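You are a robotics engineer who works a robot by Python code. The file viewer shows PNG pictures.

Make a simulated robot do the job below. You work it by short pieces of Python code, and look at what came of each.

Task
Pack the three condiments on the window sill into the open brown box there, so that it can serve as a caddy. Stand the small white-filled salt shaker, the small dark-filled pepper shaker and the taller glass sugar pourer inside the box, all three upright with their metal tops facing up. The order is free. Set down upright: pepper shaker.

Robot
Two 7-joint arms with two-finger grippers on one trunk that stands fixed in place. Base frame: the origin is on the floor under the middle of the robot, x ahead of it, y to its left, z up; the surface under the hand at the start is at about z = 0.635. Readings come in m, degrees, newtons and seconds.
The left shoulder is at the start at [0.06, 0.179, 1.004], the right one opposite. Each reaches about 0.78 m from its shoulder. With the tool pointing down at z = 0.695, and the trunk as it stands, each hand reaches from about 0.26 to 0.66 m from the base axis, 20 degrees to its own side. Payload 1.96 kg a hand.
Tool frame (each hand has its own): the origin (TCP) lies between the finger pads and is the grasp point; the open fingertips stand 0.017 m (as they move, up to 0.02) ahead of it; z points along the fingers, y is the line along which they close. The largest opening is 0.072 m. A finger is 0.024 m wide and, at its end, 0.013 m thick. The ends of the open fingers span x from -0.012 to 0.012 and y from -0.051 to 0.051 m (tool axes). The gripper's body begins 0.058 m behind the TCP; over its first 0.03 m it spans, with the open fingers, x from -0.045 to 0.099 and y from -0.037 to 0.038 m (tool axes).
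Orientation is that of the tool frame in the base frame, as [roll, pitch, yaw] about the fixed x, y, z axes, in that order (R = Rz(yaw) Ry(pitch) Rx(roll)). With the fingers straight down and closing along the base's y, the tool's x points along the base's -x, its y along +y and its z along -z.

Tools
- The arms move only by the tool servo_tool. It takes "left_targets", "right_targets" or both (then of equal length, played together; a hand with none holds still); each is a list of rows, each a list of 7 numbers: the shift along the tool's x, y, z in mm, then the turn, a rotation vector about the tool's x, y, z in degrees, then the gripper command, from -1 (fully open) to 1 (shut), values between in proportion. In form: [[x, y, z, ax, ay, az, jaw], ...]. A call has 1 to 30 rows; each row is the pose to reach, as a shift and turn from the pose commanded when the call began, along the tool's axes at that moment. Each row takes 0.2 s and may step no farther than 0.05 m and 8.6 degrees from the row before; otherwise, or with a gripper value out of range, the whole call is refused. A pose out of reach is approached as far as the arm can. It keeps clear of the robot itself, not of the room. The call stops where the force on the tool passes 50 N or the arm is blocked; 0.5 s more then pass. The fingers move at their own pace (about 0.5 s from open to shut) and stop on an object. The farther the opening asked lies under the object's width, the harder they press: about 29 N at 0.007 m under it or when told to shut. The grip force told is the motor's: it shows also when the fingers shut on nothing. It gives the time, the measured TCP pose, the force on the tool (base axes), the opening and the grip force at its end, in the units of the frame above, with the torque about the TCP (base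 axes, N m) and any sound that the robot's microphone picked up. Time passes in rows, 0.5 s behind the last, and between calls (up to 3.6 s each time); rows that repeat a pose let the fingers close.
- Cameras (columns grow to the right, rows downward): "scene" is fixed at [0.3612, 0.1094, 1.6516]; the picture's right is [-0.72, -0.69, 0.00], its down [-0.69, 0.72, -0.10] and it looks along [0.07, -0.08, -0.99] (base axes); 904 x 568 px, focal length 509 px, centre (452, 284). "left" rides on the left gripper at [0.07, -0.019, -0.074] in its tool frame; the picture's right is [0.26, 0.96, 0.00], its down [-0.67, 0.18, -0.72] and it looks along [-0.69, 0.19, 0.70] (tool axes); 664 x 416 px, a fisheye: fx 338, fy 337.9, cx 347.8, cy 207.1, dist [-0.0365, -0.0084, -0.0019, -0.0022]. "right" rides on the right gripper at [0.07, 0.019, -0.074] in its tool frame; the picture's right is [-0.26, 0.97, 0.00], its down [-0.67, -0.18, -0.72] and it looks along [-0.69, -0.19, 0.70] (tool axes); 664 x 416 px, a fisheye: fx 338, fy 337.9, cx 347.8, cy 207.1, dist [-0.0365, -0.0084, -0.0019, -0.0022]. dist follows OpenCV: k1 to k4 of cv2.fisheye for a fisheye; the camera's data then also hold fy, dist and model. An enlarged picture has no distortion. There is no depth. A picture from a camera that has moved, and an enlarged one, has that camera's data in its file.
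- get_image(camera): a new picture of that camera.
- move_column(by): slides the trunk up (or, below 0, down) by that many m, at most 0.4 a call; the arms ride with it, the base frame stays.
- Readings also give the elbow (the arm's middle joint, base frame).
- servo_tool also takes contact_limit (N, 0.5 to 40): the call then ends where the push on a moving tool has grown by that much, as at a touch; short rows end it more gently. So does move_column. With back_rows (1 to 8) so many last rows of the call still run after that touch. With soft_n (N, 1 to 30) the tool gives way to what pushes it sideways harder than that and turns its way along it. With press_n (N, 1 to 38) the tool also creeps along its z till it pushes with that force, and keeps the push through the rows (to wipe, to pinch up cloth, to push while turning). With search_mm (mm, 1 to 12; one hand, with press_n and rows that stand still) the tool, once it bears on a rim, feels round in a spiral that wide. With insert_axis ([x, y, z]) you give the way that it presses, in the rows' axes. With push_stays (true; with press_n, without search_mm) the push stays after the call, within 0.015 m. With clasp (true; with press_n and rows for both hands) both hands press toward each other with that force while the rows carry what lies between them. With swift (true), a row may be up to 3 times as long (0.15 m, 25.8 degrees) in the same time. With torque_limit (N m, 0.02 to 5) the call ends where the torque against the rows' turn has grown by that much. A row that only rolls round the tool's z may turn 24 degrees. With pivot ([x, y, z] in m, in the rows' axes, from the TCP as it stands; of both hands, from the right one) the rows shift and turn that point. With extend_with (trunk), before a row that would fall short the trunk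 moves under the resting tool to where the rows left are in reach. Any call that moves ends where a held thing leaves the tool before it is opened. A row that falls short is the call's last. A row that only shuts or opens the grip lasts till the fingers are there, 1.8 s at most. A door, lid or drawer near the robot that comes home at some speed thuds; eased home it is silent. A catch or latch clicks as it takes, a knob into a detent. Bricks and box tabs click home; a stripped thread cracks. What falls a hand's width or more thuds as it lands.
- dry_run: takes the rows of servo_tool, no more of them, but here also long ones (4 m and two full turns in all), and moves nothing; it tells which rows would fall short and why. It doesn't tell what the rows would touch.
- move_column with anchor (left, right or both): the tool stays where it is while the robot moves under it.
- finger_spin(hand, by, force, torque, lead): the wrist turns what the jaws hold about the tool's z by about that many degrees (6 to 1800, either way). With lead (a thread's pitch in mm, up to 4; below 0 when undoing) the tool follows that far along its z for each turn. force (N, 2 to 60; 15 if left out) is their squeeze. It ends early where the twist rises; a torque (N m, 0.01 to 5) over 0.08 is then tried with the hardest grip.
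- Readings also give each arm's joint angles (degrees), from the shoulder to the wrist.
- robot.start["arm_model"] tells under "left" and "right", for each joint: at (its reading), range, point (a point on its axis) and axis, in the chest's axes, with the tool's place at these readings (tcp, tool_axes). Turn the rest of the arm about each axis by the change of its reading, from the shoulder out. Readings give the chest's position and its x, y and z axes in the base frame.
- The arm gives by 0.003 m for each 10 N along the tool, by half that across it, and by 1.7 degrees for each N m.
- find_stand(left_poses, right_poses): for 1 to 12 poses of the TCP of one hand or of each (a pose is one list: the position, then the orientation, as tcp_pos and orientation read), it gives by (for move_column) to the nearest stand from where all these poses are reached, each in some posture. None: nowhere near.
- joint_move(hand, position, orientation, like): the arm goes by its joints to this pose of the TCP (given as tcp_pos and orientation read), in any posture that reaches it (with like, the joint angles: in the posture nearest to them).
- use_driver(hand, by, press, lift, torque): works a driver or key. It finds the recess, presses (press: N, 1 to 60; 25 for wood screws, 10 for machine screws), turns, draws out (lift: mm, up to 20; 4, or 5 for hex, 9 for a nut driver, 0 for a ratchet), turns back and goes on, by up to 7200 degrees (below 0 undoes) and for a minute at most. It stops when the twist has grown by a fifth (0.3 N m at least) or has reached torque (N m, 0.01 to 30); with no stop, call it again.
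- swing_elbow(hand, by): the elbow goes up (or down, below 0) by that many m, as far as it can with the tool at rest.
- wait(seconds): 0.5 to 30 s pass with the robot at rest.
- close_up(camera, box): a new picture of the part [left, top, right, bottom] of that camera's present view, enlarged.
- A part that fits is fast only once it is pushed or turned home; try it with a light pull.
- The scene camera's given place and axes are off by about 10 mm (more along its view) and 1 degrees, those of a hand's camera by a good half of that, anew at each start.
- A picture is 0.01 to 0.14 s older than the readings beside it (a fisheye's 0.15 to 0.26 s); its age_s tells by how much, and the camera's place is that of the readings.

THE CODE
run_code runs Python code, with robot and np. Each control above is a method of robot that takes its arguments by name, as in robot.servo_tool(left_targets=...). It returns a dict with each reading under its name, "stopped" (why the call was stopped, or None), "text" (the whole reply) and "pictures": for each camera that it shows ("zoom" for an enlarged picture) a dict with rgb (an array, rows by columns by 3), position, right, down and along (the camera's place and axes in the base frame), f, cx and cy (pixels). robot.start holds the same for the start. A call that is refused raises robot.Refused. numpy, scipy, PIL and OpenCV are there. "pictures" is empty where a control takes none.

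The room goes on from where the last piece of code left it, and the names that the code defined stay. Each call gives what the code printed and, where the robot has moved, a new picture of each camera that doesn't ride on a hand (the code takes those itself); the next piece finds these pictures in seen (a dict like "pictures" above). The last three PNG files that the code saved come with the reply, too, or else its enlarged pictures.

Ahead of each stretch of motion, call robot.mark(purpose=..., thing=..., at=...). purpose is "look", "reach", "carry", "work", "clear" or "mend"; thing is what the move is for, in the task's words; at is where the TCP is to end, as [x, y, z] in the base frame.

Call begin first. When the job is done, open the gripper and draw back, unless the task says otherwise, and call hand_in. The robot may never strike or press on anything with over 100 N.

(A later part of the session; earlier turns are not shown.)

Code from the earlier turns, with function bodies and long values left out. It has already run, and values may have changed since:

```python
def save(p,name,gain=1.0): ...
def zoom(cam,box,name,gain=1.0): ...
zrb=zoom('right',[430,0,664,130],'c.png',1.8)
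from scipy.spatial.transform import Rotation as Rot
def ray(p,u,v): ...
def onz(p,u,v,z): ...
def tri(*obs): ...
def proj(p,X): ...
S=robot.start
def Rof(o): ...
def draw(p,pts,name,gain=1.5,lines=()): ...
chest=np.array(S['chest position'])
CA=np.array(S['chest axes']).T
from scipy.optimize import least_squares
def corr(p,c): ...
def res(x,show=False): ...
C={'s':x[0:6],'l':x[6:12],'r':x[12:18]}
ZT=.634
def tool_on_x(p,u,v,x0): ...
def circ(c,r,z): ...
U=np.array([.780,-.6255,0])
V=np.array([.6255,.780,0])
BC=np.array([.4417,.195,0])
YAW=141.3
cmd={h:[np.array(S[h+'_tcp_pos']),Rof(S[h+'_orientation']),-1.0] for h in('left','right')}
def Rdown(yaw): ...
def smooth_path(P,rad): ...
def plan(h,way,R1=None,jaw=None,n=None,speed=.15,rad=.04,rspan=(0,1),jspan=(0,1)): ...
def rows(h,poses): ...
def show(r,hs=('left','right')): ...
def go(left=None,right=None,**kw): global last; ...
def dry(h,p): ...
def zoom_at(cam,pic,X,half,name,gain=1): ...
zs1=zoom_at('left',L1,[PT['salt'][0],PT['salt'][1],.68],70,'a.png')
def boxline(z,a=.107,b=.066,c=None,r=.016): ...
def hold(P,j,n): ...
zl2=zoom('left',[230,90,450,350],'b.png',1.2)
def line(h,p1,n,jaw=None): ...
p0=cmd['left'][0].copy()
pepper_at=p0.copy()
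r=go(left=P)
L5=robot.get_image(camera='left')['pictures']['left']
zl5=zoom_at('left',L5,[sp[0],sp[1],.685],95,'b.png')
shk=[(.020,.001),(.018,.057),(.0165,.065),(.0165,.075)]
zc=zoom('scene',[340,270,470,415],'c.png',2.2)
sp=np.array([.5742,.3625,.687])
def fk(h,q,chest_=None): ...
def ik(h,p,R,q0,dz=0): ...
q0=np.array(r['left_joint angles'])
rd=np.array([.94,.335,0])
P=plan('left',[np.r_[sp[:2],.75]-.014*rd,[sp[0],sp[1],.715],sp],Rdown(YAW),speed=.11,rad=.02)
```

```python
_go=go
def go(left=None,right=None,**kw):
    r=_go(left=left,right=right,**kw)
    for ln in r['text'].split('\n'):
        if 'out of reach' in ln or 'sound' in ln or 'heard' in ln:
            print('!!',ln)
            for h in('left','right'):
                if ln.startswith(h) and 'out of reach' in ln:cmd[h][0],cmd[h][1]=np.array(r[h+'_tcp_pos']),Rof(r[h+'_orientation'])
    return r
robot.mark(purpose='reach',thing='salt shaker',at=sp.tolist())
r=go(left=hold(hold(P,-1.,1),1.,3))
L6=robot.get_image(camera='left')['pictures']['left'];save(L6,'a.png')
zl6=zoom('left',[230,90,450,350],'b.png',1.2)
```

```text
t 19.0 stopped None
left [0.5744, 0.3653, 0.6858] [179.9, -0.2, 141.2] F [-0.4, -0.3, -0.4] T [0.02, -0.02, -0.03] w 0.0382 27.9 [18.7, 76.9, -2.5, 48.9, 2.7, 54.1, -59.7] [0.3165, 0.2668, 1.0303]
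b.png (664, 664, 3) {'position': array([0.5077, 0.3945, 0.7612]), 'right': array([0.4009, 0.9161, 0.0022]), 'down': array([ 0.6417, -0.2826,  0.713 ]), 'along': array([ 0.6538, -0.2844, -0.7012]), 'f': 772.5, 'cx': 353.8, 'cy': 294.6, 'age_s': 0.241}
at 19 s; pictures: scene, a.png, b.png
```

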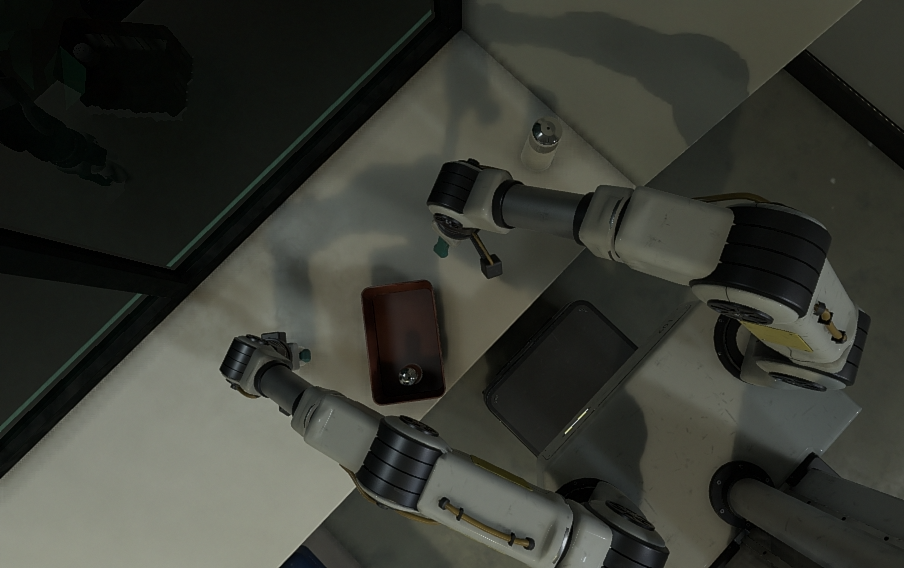

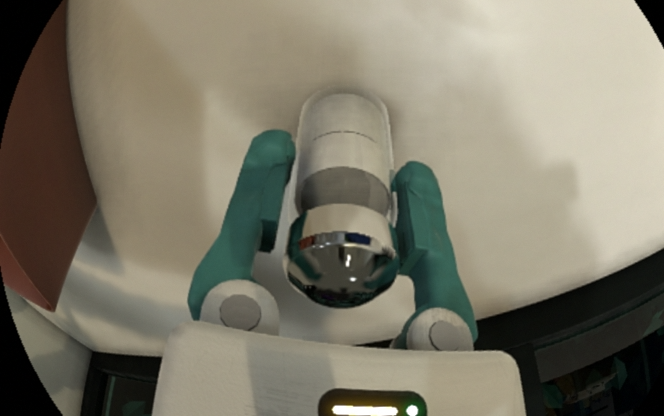

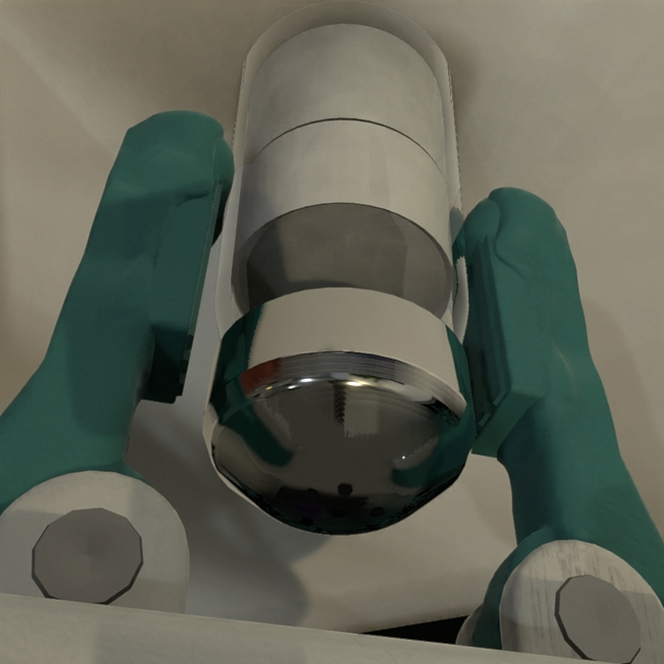

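```python
zcc=corr(zc,C['s'])
def uv(p):return np.array([(p-BC)@U,(p-BC)@V])
print('pepper tcp',uv(pepper_at),'seen',uv(onz(zcc,481,405,.639)))
for a in[(350,96),(530,74),(330,130),(351,330),(556,100),(583,320)]:print(a,uv(onz(zcc,*a,.639)))
ts=BC-.0125*U
P=plan('left',[[sp[0],sp[1],.708],np.r_[sp[:2],.81]-.055*rd,[ts[0],ts[1],.81],[ts[0],ts[1],.702]],Rdown(YAW),speed=.2,rad=.04)
dry('left',P)
for p_,R_,j_ in P:print(uv(p_),round(p_[2]-.052,3),ik('left',p_,R_,q0)[0][5])
```

```text
pepper tcp [-0.0621 -0.0012] seen [-0.0618 -0.0019]
(350, 96) [0.0991 0.0451]
(530, 74) [ 0.0982 -0.0463]
(330, 130) [0.0834 0.0571]
(351, 330) [-0.017   0.0579]
(556, 100) [ 0.0835 -0.0576]
(583, 320) [-0.027  -0.0572]
every row is in reach
[-0.0015  0.2134] 0.64 54.2
[-0.0028  0.2113] 0.654 54.1
[-0.0068  0.2048] 0.674 53.3
[-0.0134  0.1942] 0.698 52.3
[-0.0214  0.1809] 0.727 51.9
[-0.027   0.1565] 0.752 50.5
[-0.0252  0.1195] 0.758 47.0
[-0.0211  0.081 ] 0.758 43.3
[-0.0171  0.0432] 0.758 40.2
[-0.0136  0.01  ] 0.748 36.4
[-0.0125  0.    ] 0.718 31.4
[-0.0125  0.    ] 0.69 27.6
[-0.0125  0.    ] 0.669 25.0
[-0.0125  0.    ] 0.655 23.4
[-0.0125  0.    ] 0.65 22.8
at 19 s; pictures: scene
```

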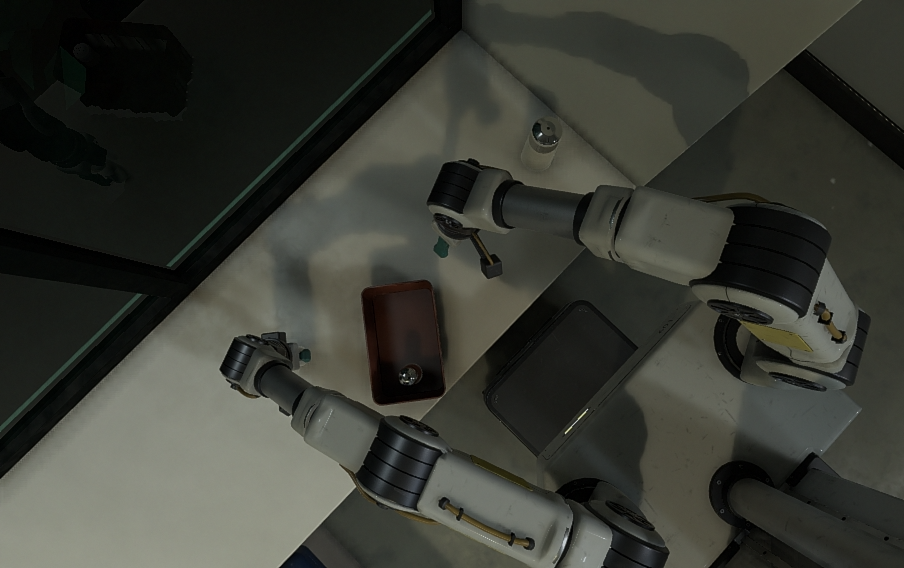

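```python
robot.mark(purpose='carry',thing='salt shaker',at=[float(ts[0]),float(ts[1]),.689])
r=go(left=P)
assert not r['stopped'] and 'out of reach' not in r['text'] and r['left_width']>.035
print(uv(np.array(r['left_tcp_pos'])))
assert np.linalg.norm(np.array(r['left_tcp_pos'][:2])-ts[:2])<.006
r=go(left=line('left',[ts[0],ts[1],.684],7),contact_limit=3)
L7=robot.get_image(camera='left')['pictures']['left'];save(L7,'a.png',1.3)
zl7=zoom('left',[230,90,450,350],'b.png',1.2)
```

```text
t 20.8 stopped stopped in row 7 (left hand): the held thing left the tool; the commanded pose is now the measured one
left [0.5017, 0.3138, 0.8066] [179.4, 0.0, 141.2] F [-0.1, 0.1, 0.6] T [0.01, 0.0, -0.01] w 0.0 27.6 [15.0, 41.5, -2.4, 91.1, 1.8, 46.8, -56.8] [0.2577, 0.2345, 1.1806]
Traceback (most recent call last):
  File "code21", line 4, in <module>
    assert not r['stopped'] and 'out of reach' not in r['text'] and r['left_width']>.035
           ^^^^^^^^^^^^^^^^^^^^^^^^^^^^^^^^^^^^^^^^^^^^^^^^^^^^^^^^^^^^^^^^^^^^^^^^^^^^^
AssertionError
at 21 s; pictures: scene
```

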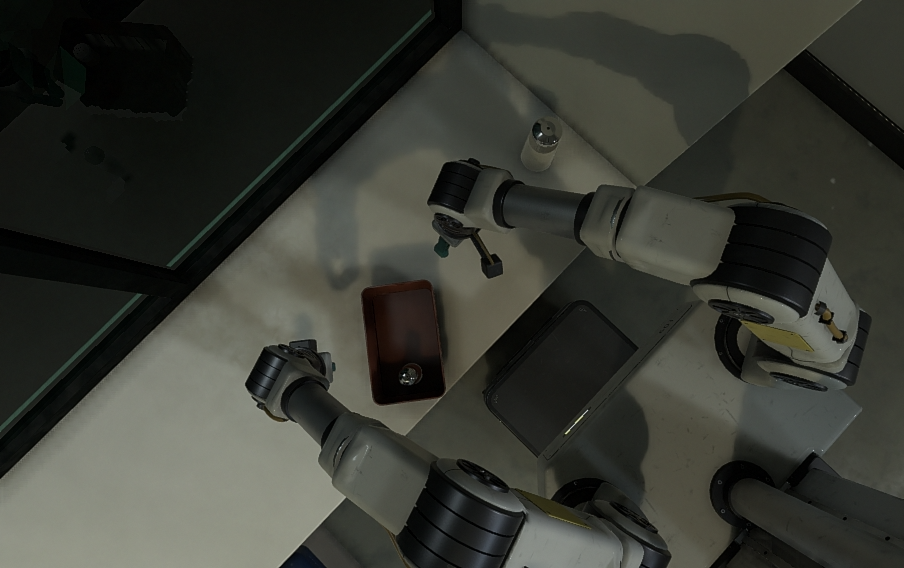

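```python
print(r['text'])
L7=robot.get_image(camera='left')['pictures']['left'];save(L7,'a.png',1.1)
R7=robot.get_image(camera='right')['pictures']['right'];save(R7,'b.png',1.5)
zz=zoom('scene',[230,290,390,410],'c.png',1.8)
```

```text
time: 20.8
left_tcp_pos: [0.5017, 0.3138, 0.8066]
left_orientation: [179.4, 0.0, 141.2]
left_contact_force: [-0.1, 0.1, 0.6]
left_ft_torque: [0.01, 0.0, -0.01]
left_width: 0.0
left_grasp_force: 27.6
left_joint angles: [15.0, 41.5, -2.4, 91.1, 1.8, 46.8, -56.8]
left_elbow: [0.2577, 0.2345, 1.1806]
right_tcp_pos: [0.4869, -0.0022, 0.863]
right_orientation: [-179.9, -0.1, 179.9]
right_contact_force: [-0.1, -0.1, -0.2]
right_ft_torque: [-0.04, -0.02, -0.01]
right_width: 0.072
right_grasp_force: 0.0
right_joint angles: [-24.4, 35.4, -2.6, 89.6, 1.8, 55.1, 21.3]
right_elbow: [0.2285, -0.1025, 1.2033]
left joints allow a turn about the tool's z of: [140.0, -250.0]
trunk travel left (down, up): [-0.549, 0.441]
chest position: [0.0025, 0.0006, 1.0028]
chest axes: [[1.0, 0.0, -0.002], [0.0, 1.0, -0.0004], [0.002, 0.0004, 1.0]]
stopped in row 7 (left hand): the held thing left the tool; the commanded pose is now the measured one
c.png (568, 904, 3) {'position': array([0.3612, 0.1094, 1.6516]), 'right': array([-0.7228, -0.6911,  0.    ]), 'down': array([-0.6873,  0.7188, -0.1047]), 'along': array([ 0.0724, -0.0757, -0.9945]), 'f': 2409.2, 'cx': 1124.1, 'cy': -28.4, 'age_s': 0.041}
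at 21 s; pictures: a.png, b.png, c.png
```

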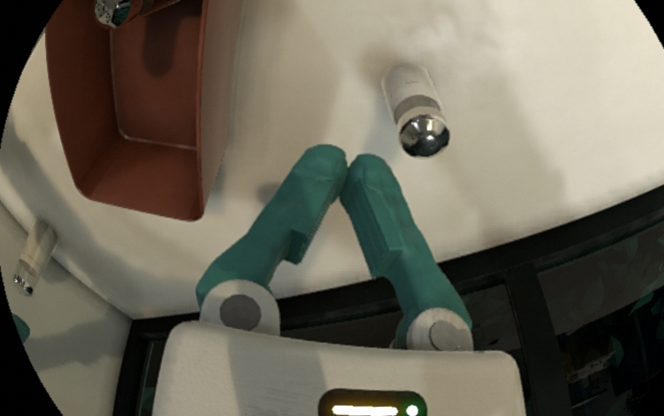

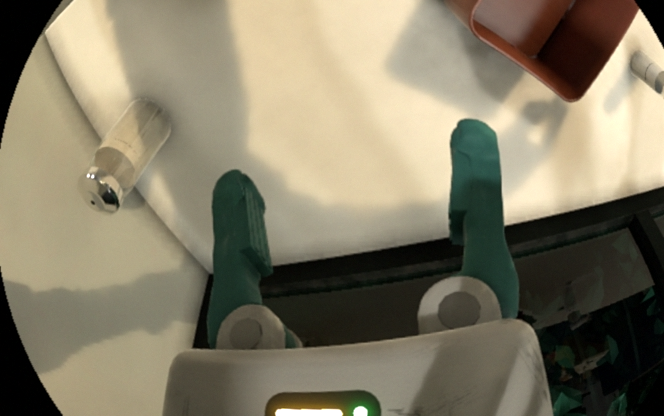

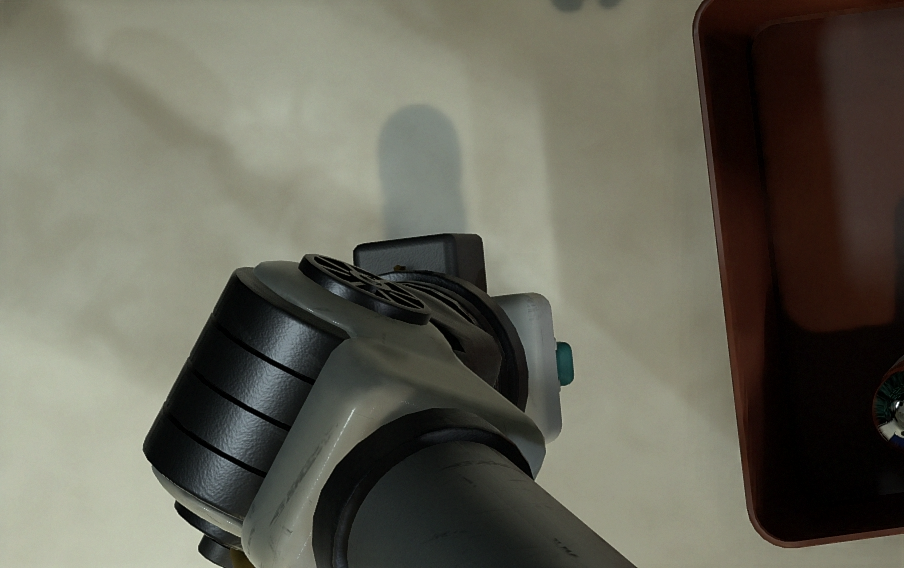

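```python
r7=r
zl7=zoom('left',[355,45,475,175],'a.png',1.0)
def toolpt(p,u,v,z,T,R):
    X=onz(p,u,v,z);return R.T@(X-np.array(T))
for cc in(C['l'],np.zeros(6)):
    print(onz(corr(L7,cc),408,87,.635),onz(corr(L7,cc),424,133,.711))
T6=np.array([0.5744, 0.3653, 0.6858]);T2=np.array([0.4393, 0.3898, 0.6869])
draw(corr(zl6,C['l']),[],'b.png',1.3,[circ(T6,r_,.635+z) for r_,z in shk])
draw(corr(zl2,C['l']),[],'c.png',1.3,[circ(T2,r_,.635+z) for r_,z in shk])
```

```text
a.png (664, 664, 3) {'position': array([0.4356, 0.3429, 0.8802]), 'right': array([0.4015, 0.9158, 0.0098]), 'down': array([ 0.6349, -0.2861,  0.7177]), 'along': array([ 0.66  , -0.2819, -0.6963]), 'f': 1426.3, 'cx': 2.7, 'cy': 799.6, 'age_s': 0.248}
[0.5585 0.3443 0.635 ] [0.5533 0.3442 0.711 ]
[0.5616 0.3428 0.635 ] [0.5559 0.3424 0.711 ]
at 21 s; pictures: a.png, b.png, c.png
```

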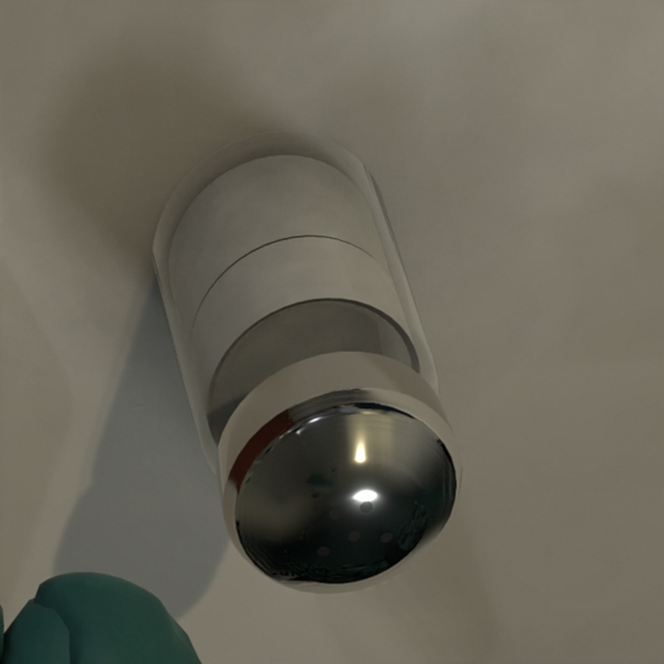

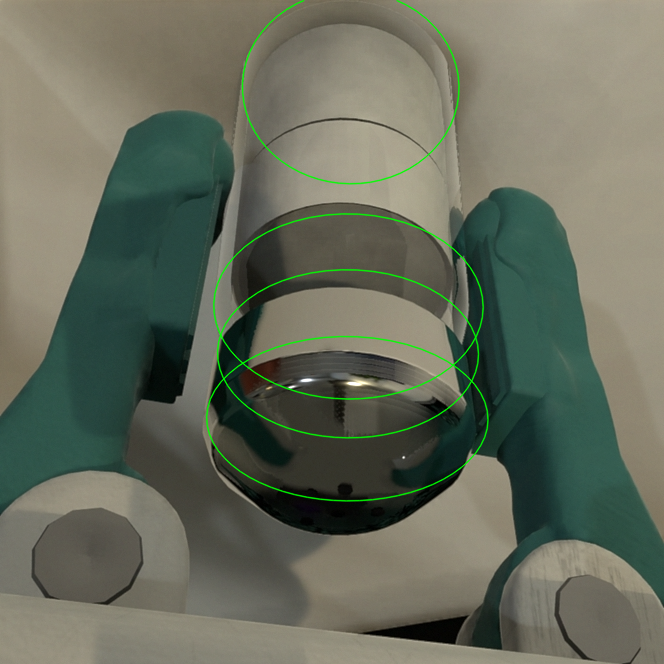

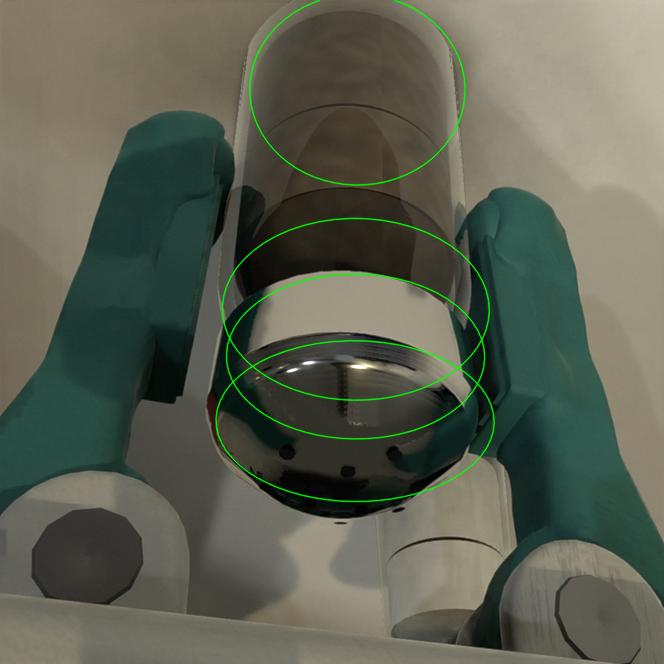

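```python
c=corr(zl7,C['l'])
print(onz(c,264,237,.636),onz(c,342,490,.711))
zl7b=zoom('left',[355,45,475,175],'a.png',1.0)
e=onz(c,342,490,.711)
draw(corr(zl7b,C['l']),[],'a.png',1.3,[circ(e,r_,.635+z) for r_,z in shk])
zrb2=zoom('right',[430,0,664,130],'b.png',1.8)
draw(corr(zrb2,C['r']),[],'b.png',1.6,[circ(e,r_,.635+z) for r_,z in shk])
draw(corr(zrb,C['r']),[],'c.png',1.6,[circ([.5748,.3624],r_,.635+z) for r_,z in shk])
```

```text
[0.5532 0.3441 0.636 ] [0.5561 0.3443 0.711 ]
a.png (664, 664, 3) {'position': array([0.4356, 0.3429, 0.8802]), 'right': array([0.4015, 0.9158, 0.0098]), 'down': array([ 0.6349, -0.2861,  0.7177]), 'along': array([ 0.66  , -0.2819, -0.6963]), 'f': 1426.3, 'cx': 2.7, 'cy': 799.6, 'age_s': 0.248}
b.png (664, 664, 3) {'position': array([0.416 , 0.0165, 0.9386]), 'right': array([ 0.2619,  0.9651, -0.0016]), 'down': array([ 0.6748, -0.1819,  0.7152]), 'along': array([ 0.69  , -0.1883, -0.6989]), 'f': 348.3, 'cx': -83.1, 'cy': 746.8, 'age_s': 0.183}
at 21 s; pictures: a.png, b.png, c.png
```

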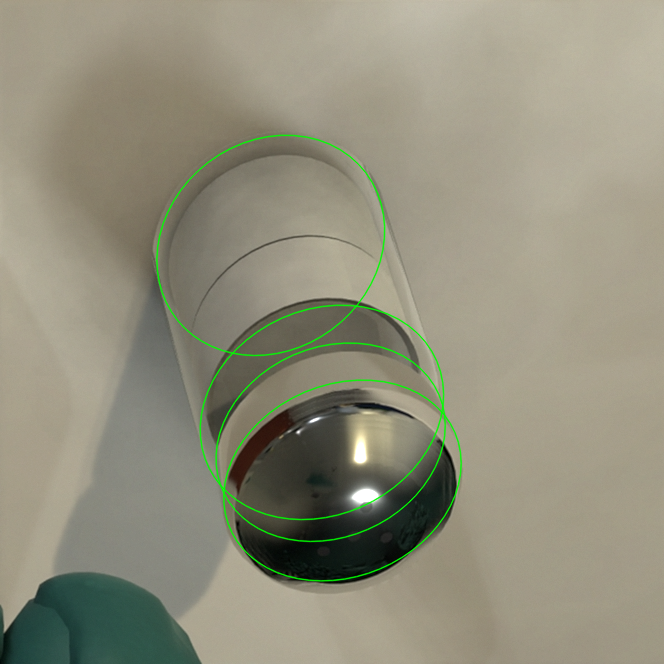

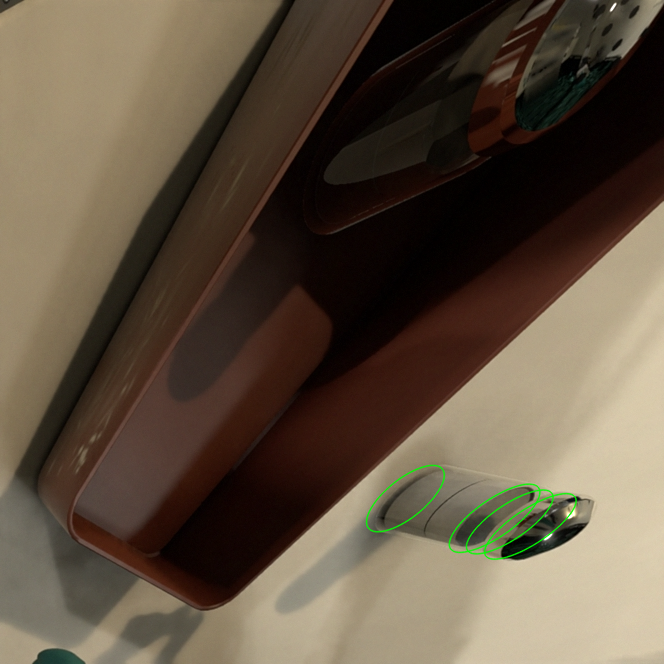

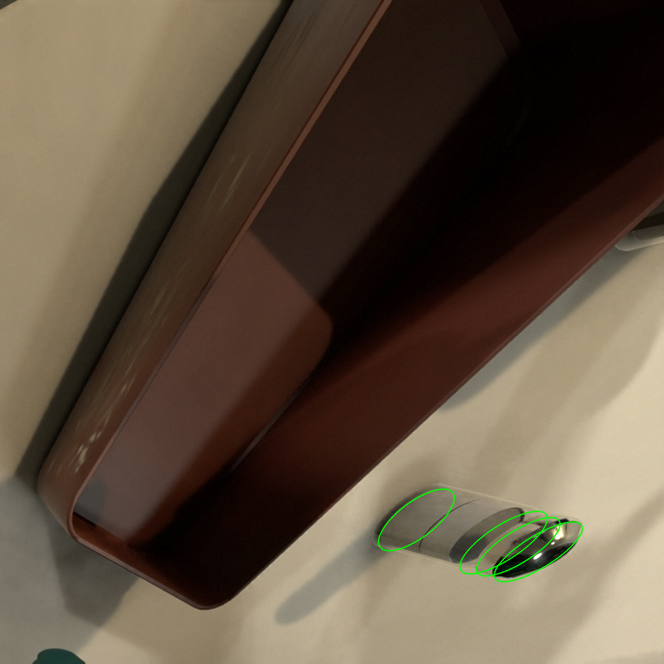

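```python
sp=np.array([.555,.346,.683])
robot.mark(purpose='mend',thing='salt shaker',at=sp.tolist())
P=plan('left',[[sp[0]-.004,sp[1]-.002,.78],[sp[0],sp[1],.752]],Rdown(YAW),jaw=-1,speed=.12,rad=.03,jspan=(0,.4))
dry('left',P)
r=go(left=P)
L8=robot.get_image(camera='left')['pictures']['left'];save(L8,'a.png',1.0)
zl8=zoom_at('left',L8,[sp[0],sp[1],.685],95,'b.png')
draw(corr(zl8,C['l']),[],'b.png',1.2,[circ(sp,r_,.635+z) for r_,z in shk])
zrb2=zoom('right',[430,0,664,130],'c.png',1.8)
draw(corr(zrb2,C['r']),[],'c.png',1.6,[circ(sp,r_,.635+z) for r_,z in shk])
```

```text
every row is in reach
t 22.5 stopped None
left [0.5561, 0.3464, 0.7527] [179.9, -0.2, 141.1] F [-0.2, 0.2, 1.4] T [0.01, 0.0, 0.0] w 0.072 0.1 [17.4, 60.4, -2.0, 67.2, 2.0, 52.3, -58.5] [0.3003, 0.257, 1.1089]
b.png (664, 664, 3) {'position': array([0.4898, 0.375 , 0.8262]), 'right': array([ 0.4013,  0.916 , -0.0009]), 'down': array([ 0.6428, -0.281 ,  0.7126]), 'along': array([ 0.6524, -0.2865, -0.7016]), 'f': 958.9, 'cx': 334.8, 'cy': 706.7, 'age_s': 0.248}
c.png (664, 664, 3) {'position': array([0.416 , 0.017 , 0.9385]), 'right': array([ 0.2619,  0.9651, -0.0017]), 'down': array([ 0.6744, -0.1818,  0.7156]), 'along': array([ 0.6904, -0.1885, -0.6985]), 'f': 348.3, 'cx': -83.1, 'cy': 746.8, 'age_s': 0.184}
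at 23 s; pictures: scene, a.png, b.png, c.png
```

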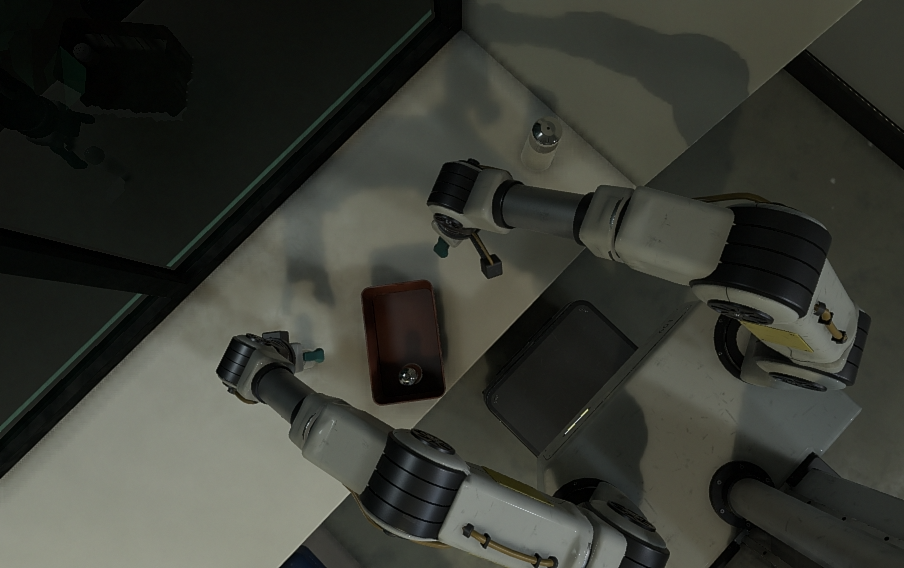

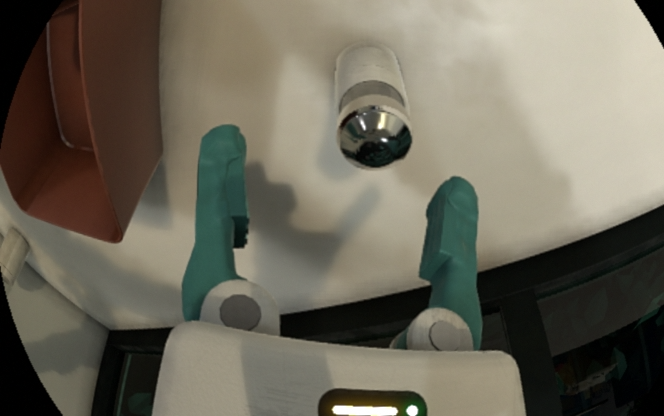

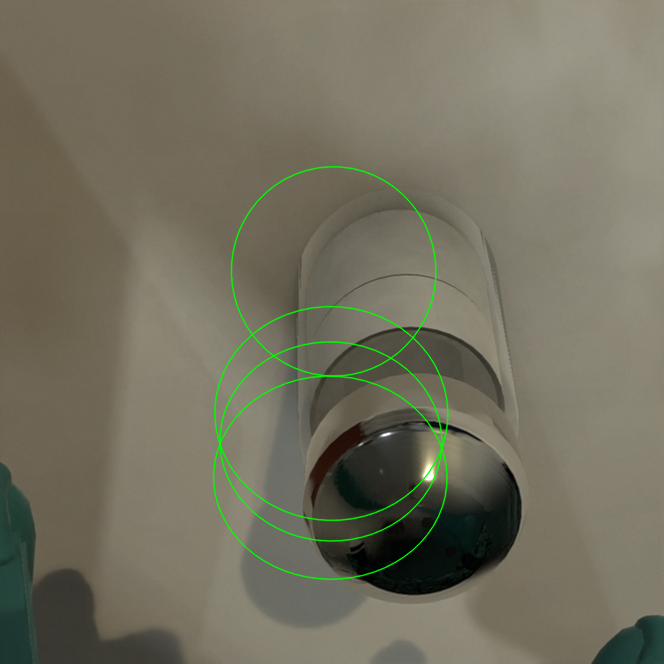

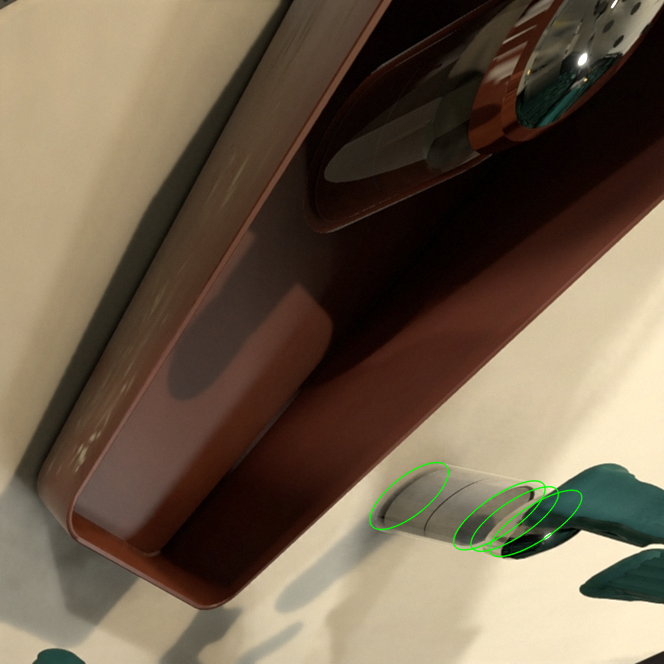

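```python
c=corr(zl8,C['l'])
a,b=onz(c,398,293,.636),onz(c,416,506,.711);print(a,b)
sp=np.r_[((a+b)/2)[:2],.682]+.0005*U
robot.mark(purpose='mend',thing='salt shaker',at=sp.tolist())
P=plan('left',[[sp[0],sp[1],.732],sp],Rdown(YAW),speed=.09,rad=.015)
r=go(left=hold(hold(P,-1.,1),1.,4))
L9=robot.get_image(camera='left')['pictures']['left'];save(L9,'a.png')
zl9=zoom('left',[230,90,450,350],'b.png',1.2)
```

```text
[0.5626 0.3567 0.636 ] [0.5623 0.3563 0.711 ]
t 25.9 stopped None
left [0.5636, 0.3555, 0.6822] [180.0, 0.0, 141.1] F [0.6, -0.8, 1.0] T [-0.06, 0.05, 0.02] w 0.0388 28.7 [18.6, 73.7, -1.5, 56.1, 1.9, 50.0, -59.2] [0.3131, 0.2648, 1.0465]
b.png (664, 664, 3) {'position': array([0.4962, 0.3853, 0.7561]), 'right': array([0.4018, 0.9157, 0.0004]), 'down': array([ 0.639 , -0.2806,  0.7162]), 'along': array([ 0.656 , -0.2875, -0.6979]), 'f': 772.5, 'cx': 353.8, 'cy': 294.6, 'age_s': 0.255}
at 26 s; pictures: scene, a.png, b.png
```

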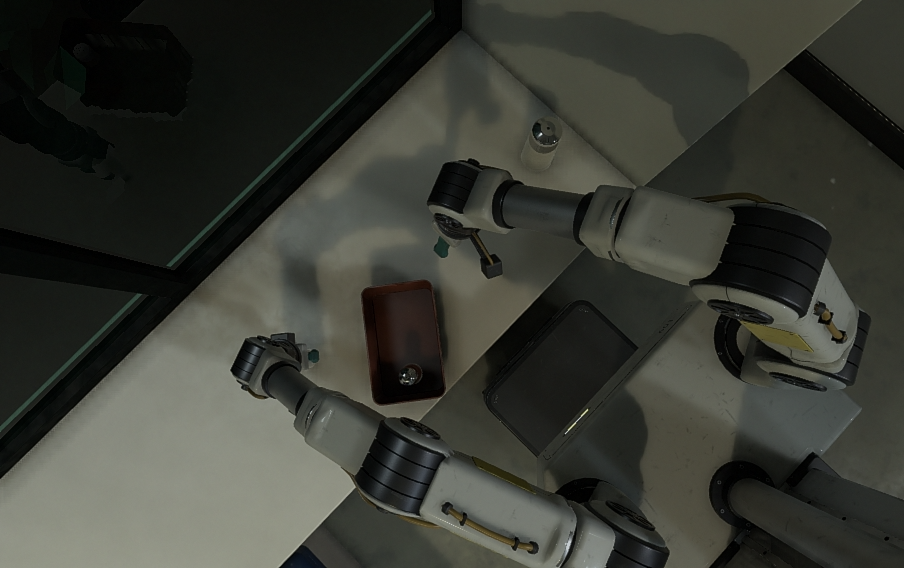

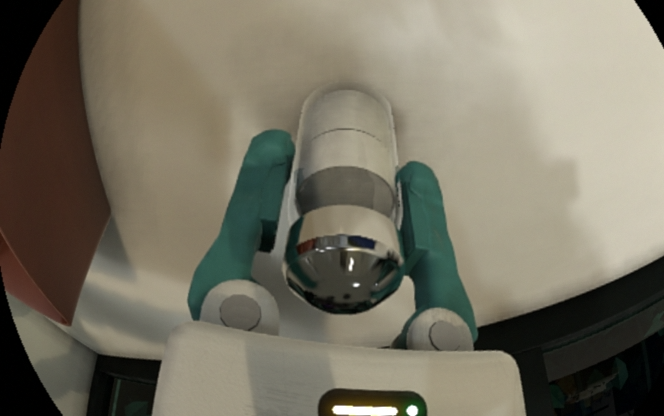

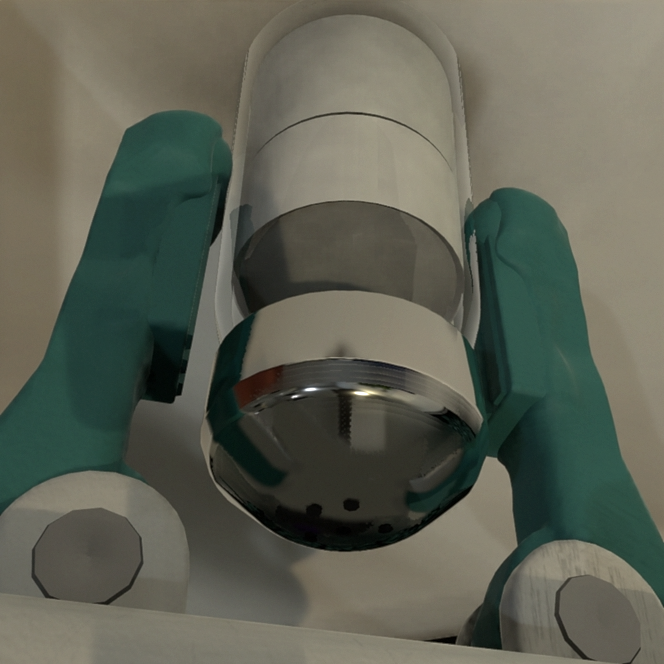

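```python
robot.mark(purpose='carry',thing='salt shaker',at=[float(ts[0]),float(ts[1]),.6855])
r=go(left=plan('left',[[sp[0],sp[1],.712]],speed=.045))
L10=robot.get_image(camera='left')['pictures']['left'];save(L10,'a.png')
zl10=zoom('left',[230,90,450,350],'b.png',1.2)
```

```text
t 27.3 stopped None
left [0.5648, 0.3565, 0.7114] [179.9, 0.0, 141.1] F [-0.9, -0.6, -1.2] T [-0.02, 0.0, -0.04] w 0.0388 28.5 [18.6, 69.0, -1.5, 59.3, 1.7, 51.5, -59.1] [0.3073, 0.2643, 1.0683]
b.png (664, 664, 3) {'position': array([0.4976, 0.3861, 0.7866]), 'right': array([0.4012, 0.9159, 0.003 ]), 'down': array([ 0.638 , -0.2819,  0.7166]), 'along': array([ 0.6573, -0.2855, -0.6975]), 'f': 772.5, 'cx': 353.8, 'cy': 294.6, 'age_s': 0.241}
at 27 s; pictures: scene, a.png, b.png
```

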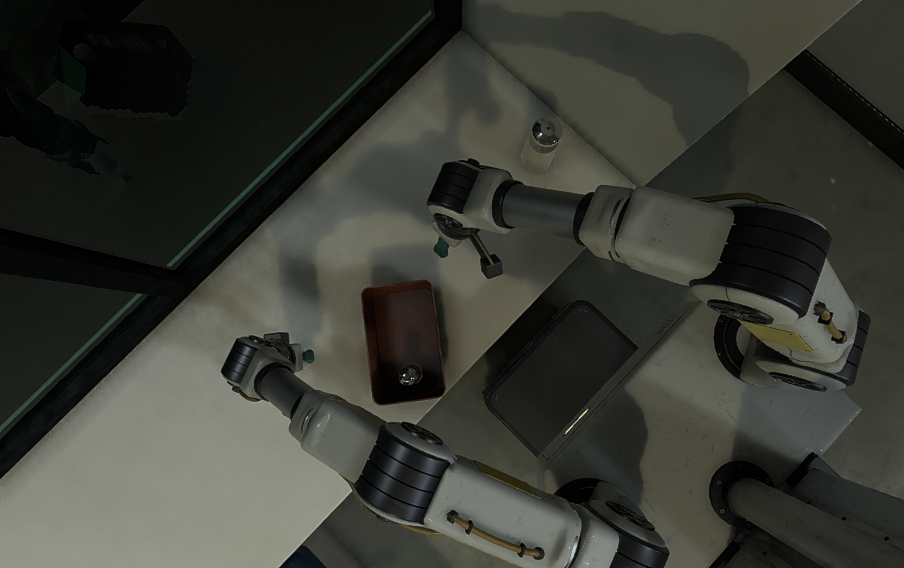

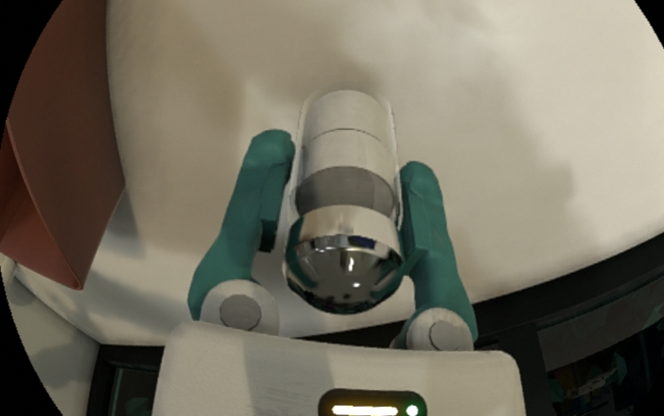

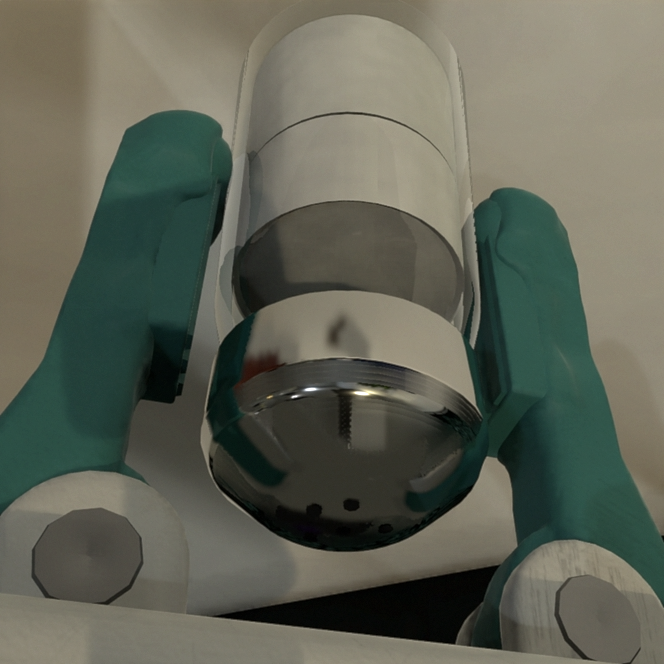

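```python
P=plan('left',[np.r_[sp[:2],.797]-.035*rd,[ts[0],ts[1],.797],[ts[0],ts[1],.698]],Rdown(YAW),speed=.16,rad=.04)
d=robot.dry_run(left_targets=rows('left',P))['text'];print(d);assert 'every row' in d
r=go(left=P)
assert not r['stopped'] and 'out of reach' not in r['text'] and r['left_width']>.035
print(uv(np.array(r['left_tcp_pos'])))
assert np.linalg.norm(np.array(r['left_tcp_pos'][:2])-ts[:2])<.006
r=go(left=line('left',[ts[0],ts[1],.680],7),contact_limit=3)
L11=robot.get_image(camera='left')['pictures']['left'];save(L11,'a.png',1.3)
zl11=zoom('left',[230,90,450,350],'b.png',1.2)
```

```text
every row is in reach
t 30.8 stopped None
left [0.4342, 0.2025, 0.6987] [-179.9, 0.1, 141.1] F [0.0, 0.0, -0.7] T [0.02, 0.03, -0.02] w 0.0388 29.2 [3.7, 46.8, 0.0, 110.7, 0.2, 22.4, -42.8] [0.2801, 0.1945, 1.1648]
[-0.0105  0.0012]
t 32.7 stopped stopped in row 7 (left hand): the force on the tool changed by as much as was asked; the commanded pose now lies on the row's line, as far along as the tool got
left [0.4321, 0.2025, 0.6849] [-179.9, 0.1, 141.1] F [0.7, 0.6, 0.9] T [0.01, -0.01, 0.0] w 0.0388 28.3 [3.7, 49.0, 0.1, 110.0, 0.1, 20.9, -42.7] [0.284, 0.1937, 1.1539]
b.png (664, 664, 3) {'position': array([0.3658, 0.2323, 0.7584]), 'right': array([ 0.402 ,  0.9156, -0.0031]), 'down': array([ 0.6414, -0.2792,  0.7146]), 'along': array([ 0.6535, -0.2893, -0.6995]), 'f': 772.5, 'cx': 353.8, 'cy': 294.6, 'age_s': 0.252}
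at 33 s; pictures: scene, a.png, b.png
```

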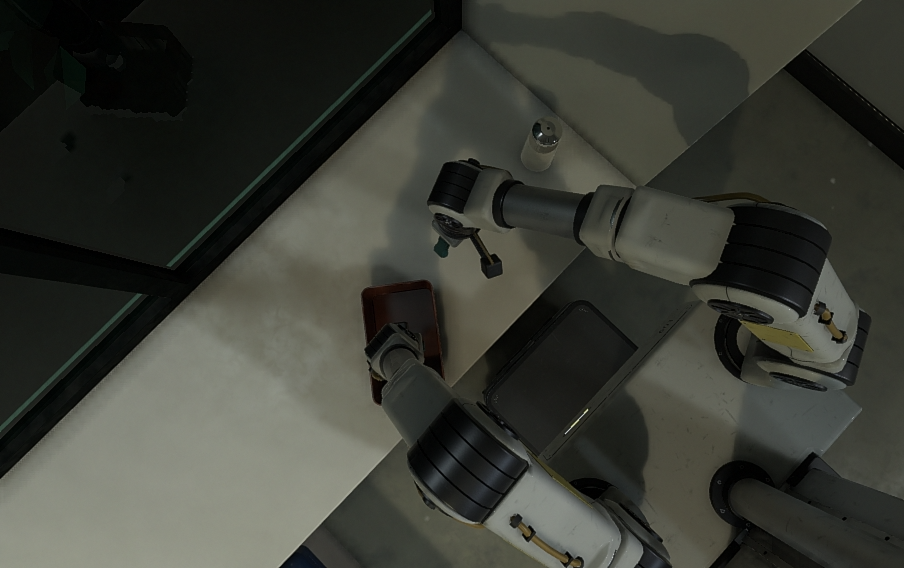

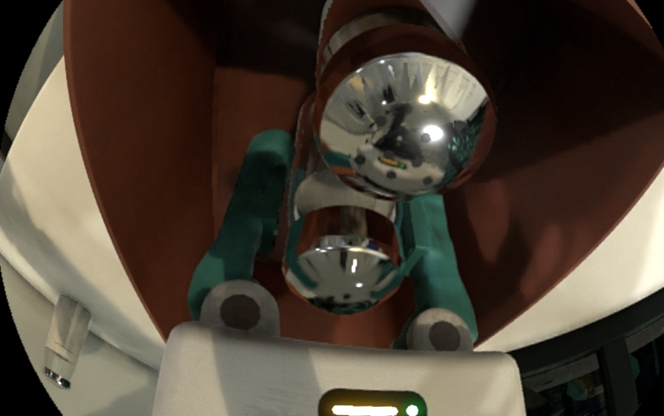

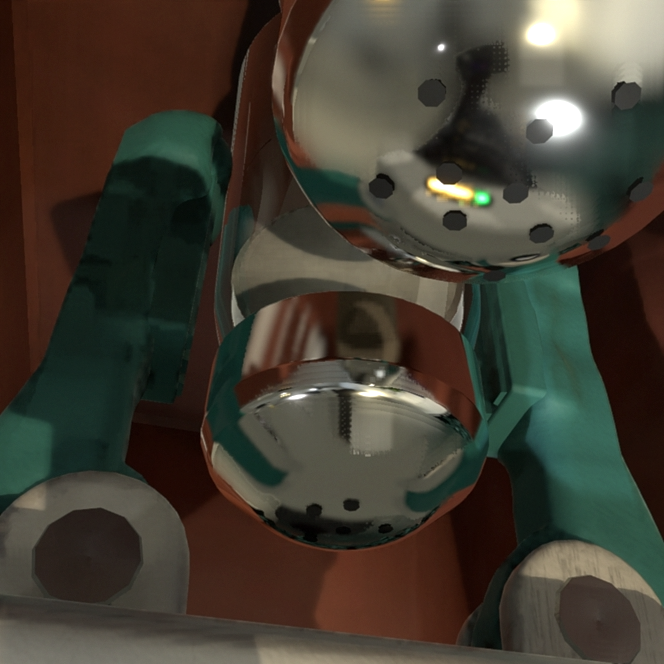

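```python
p0=cmd['left'][0].copy();salt_at=p0.copy()
robot.mark(purpose='clear',thing='salt shaker',at=[.37,.39,.80])
r=go(left=[[p0,cmd['left'][1],j] for j in(-.3,-.65)])
assert r['left_width']>.052
P=plan('left',[[p0[0],p0[1],.80],[.37,.39,.80]],speed=.22,rad=.045)
d=robot.dry_run(left_targets=rows('left',P))['text'];print(d);assert 'every row' in d
r=go(left=P)
su=np.array([.5135,-.2538,.758])
robot.mark(purpose='reach',thing='sugar pourer',at=su.tolist())
P=plan('right',[[su[0]-.002,su[1],.845],[su[0],su[1],.81]],Rdown(180),speed=.22,rad=.04)
d=robot.dry_run(right_targets=rows('right',P))['text'];print(d);assert 'every row' in d
r=go(right=P)
R1=robot.get_image(camera='right')['pictures']['right'];save(R1,'a.png',1.3)
zr1=zoom_at('right',R1,[su[0],su[1],.735],115,'b.png',1.4)
sug=[(.0315,.002),(.029,.108),(.026,.118),(.026,.129),(.003,.138)]
draw(corr(zr1,C['r']),[],'c.png',1.4,[circ(su,r_,ZT+z) for r_,z in sug])
```

```text
t 33.8 stopped None
left [0.4318, 0.2026, 0.6859] [-179.8, 0.0, 141.1] F [-0.5, -0.5, 0.4] T [0.01, 0.0, 0.0] w 0.0592 0.0 [3.9, 49.1, 0.1, 109.7, 0.2, 21.2, -42.8] [0.2836, 0.1966, 1.1535]
every row is in reach
t 36.4 stopped None
left [0.3699, 0.3894, 0.801] [-179.7, 0.1, 141.1] F [-0.2, -0.5, 0.3] T [-0.02, -0.04, -0.04] w 0.0592 0.1 [33.0, 29.0, -1.5, 114.8, 1.5, 36.4, -74.5] [0.1936, 0.266, 1.2242]
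every row is in reach
t 39.6 stopped None
right [0.514, -0.2548, 0.8109] [-179.9, -0.1, 179.9] F [-0.2, 0.4, 1.0] T [0.02, -0.02, -0.01] w 0.072 0.2 [5.3, 41.2, -5.6, 91.1, 4.9, 47.9, -12.9] [0.2612, -0.2014, 1.1841]
b.png (664, 664, 3) {'position': array([ 0.4437, -0.2364,  0.8851]), 'right': array([ 0.2607,  0.9654, -0.0039]), 'down': array([ 0.6751, -0.1794,  0.7156]), 'along': array([ 0.6902, -0.1891, -0.6985]), 'f': 785.9, 'cx': 321.5, 'cy': 635.6, 'age_s': 0.202}
at 40 s; pictures: scene, a.png, b.png, c.png
```

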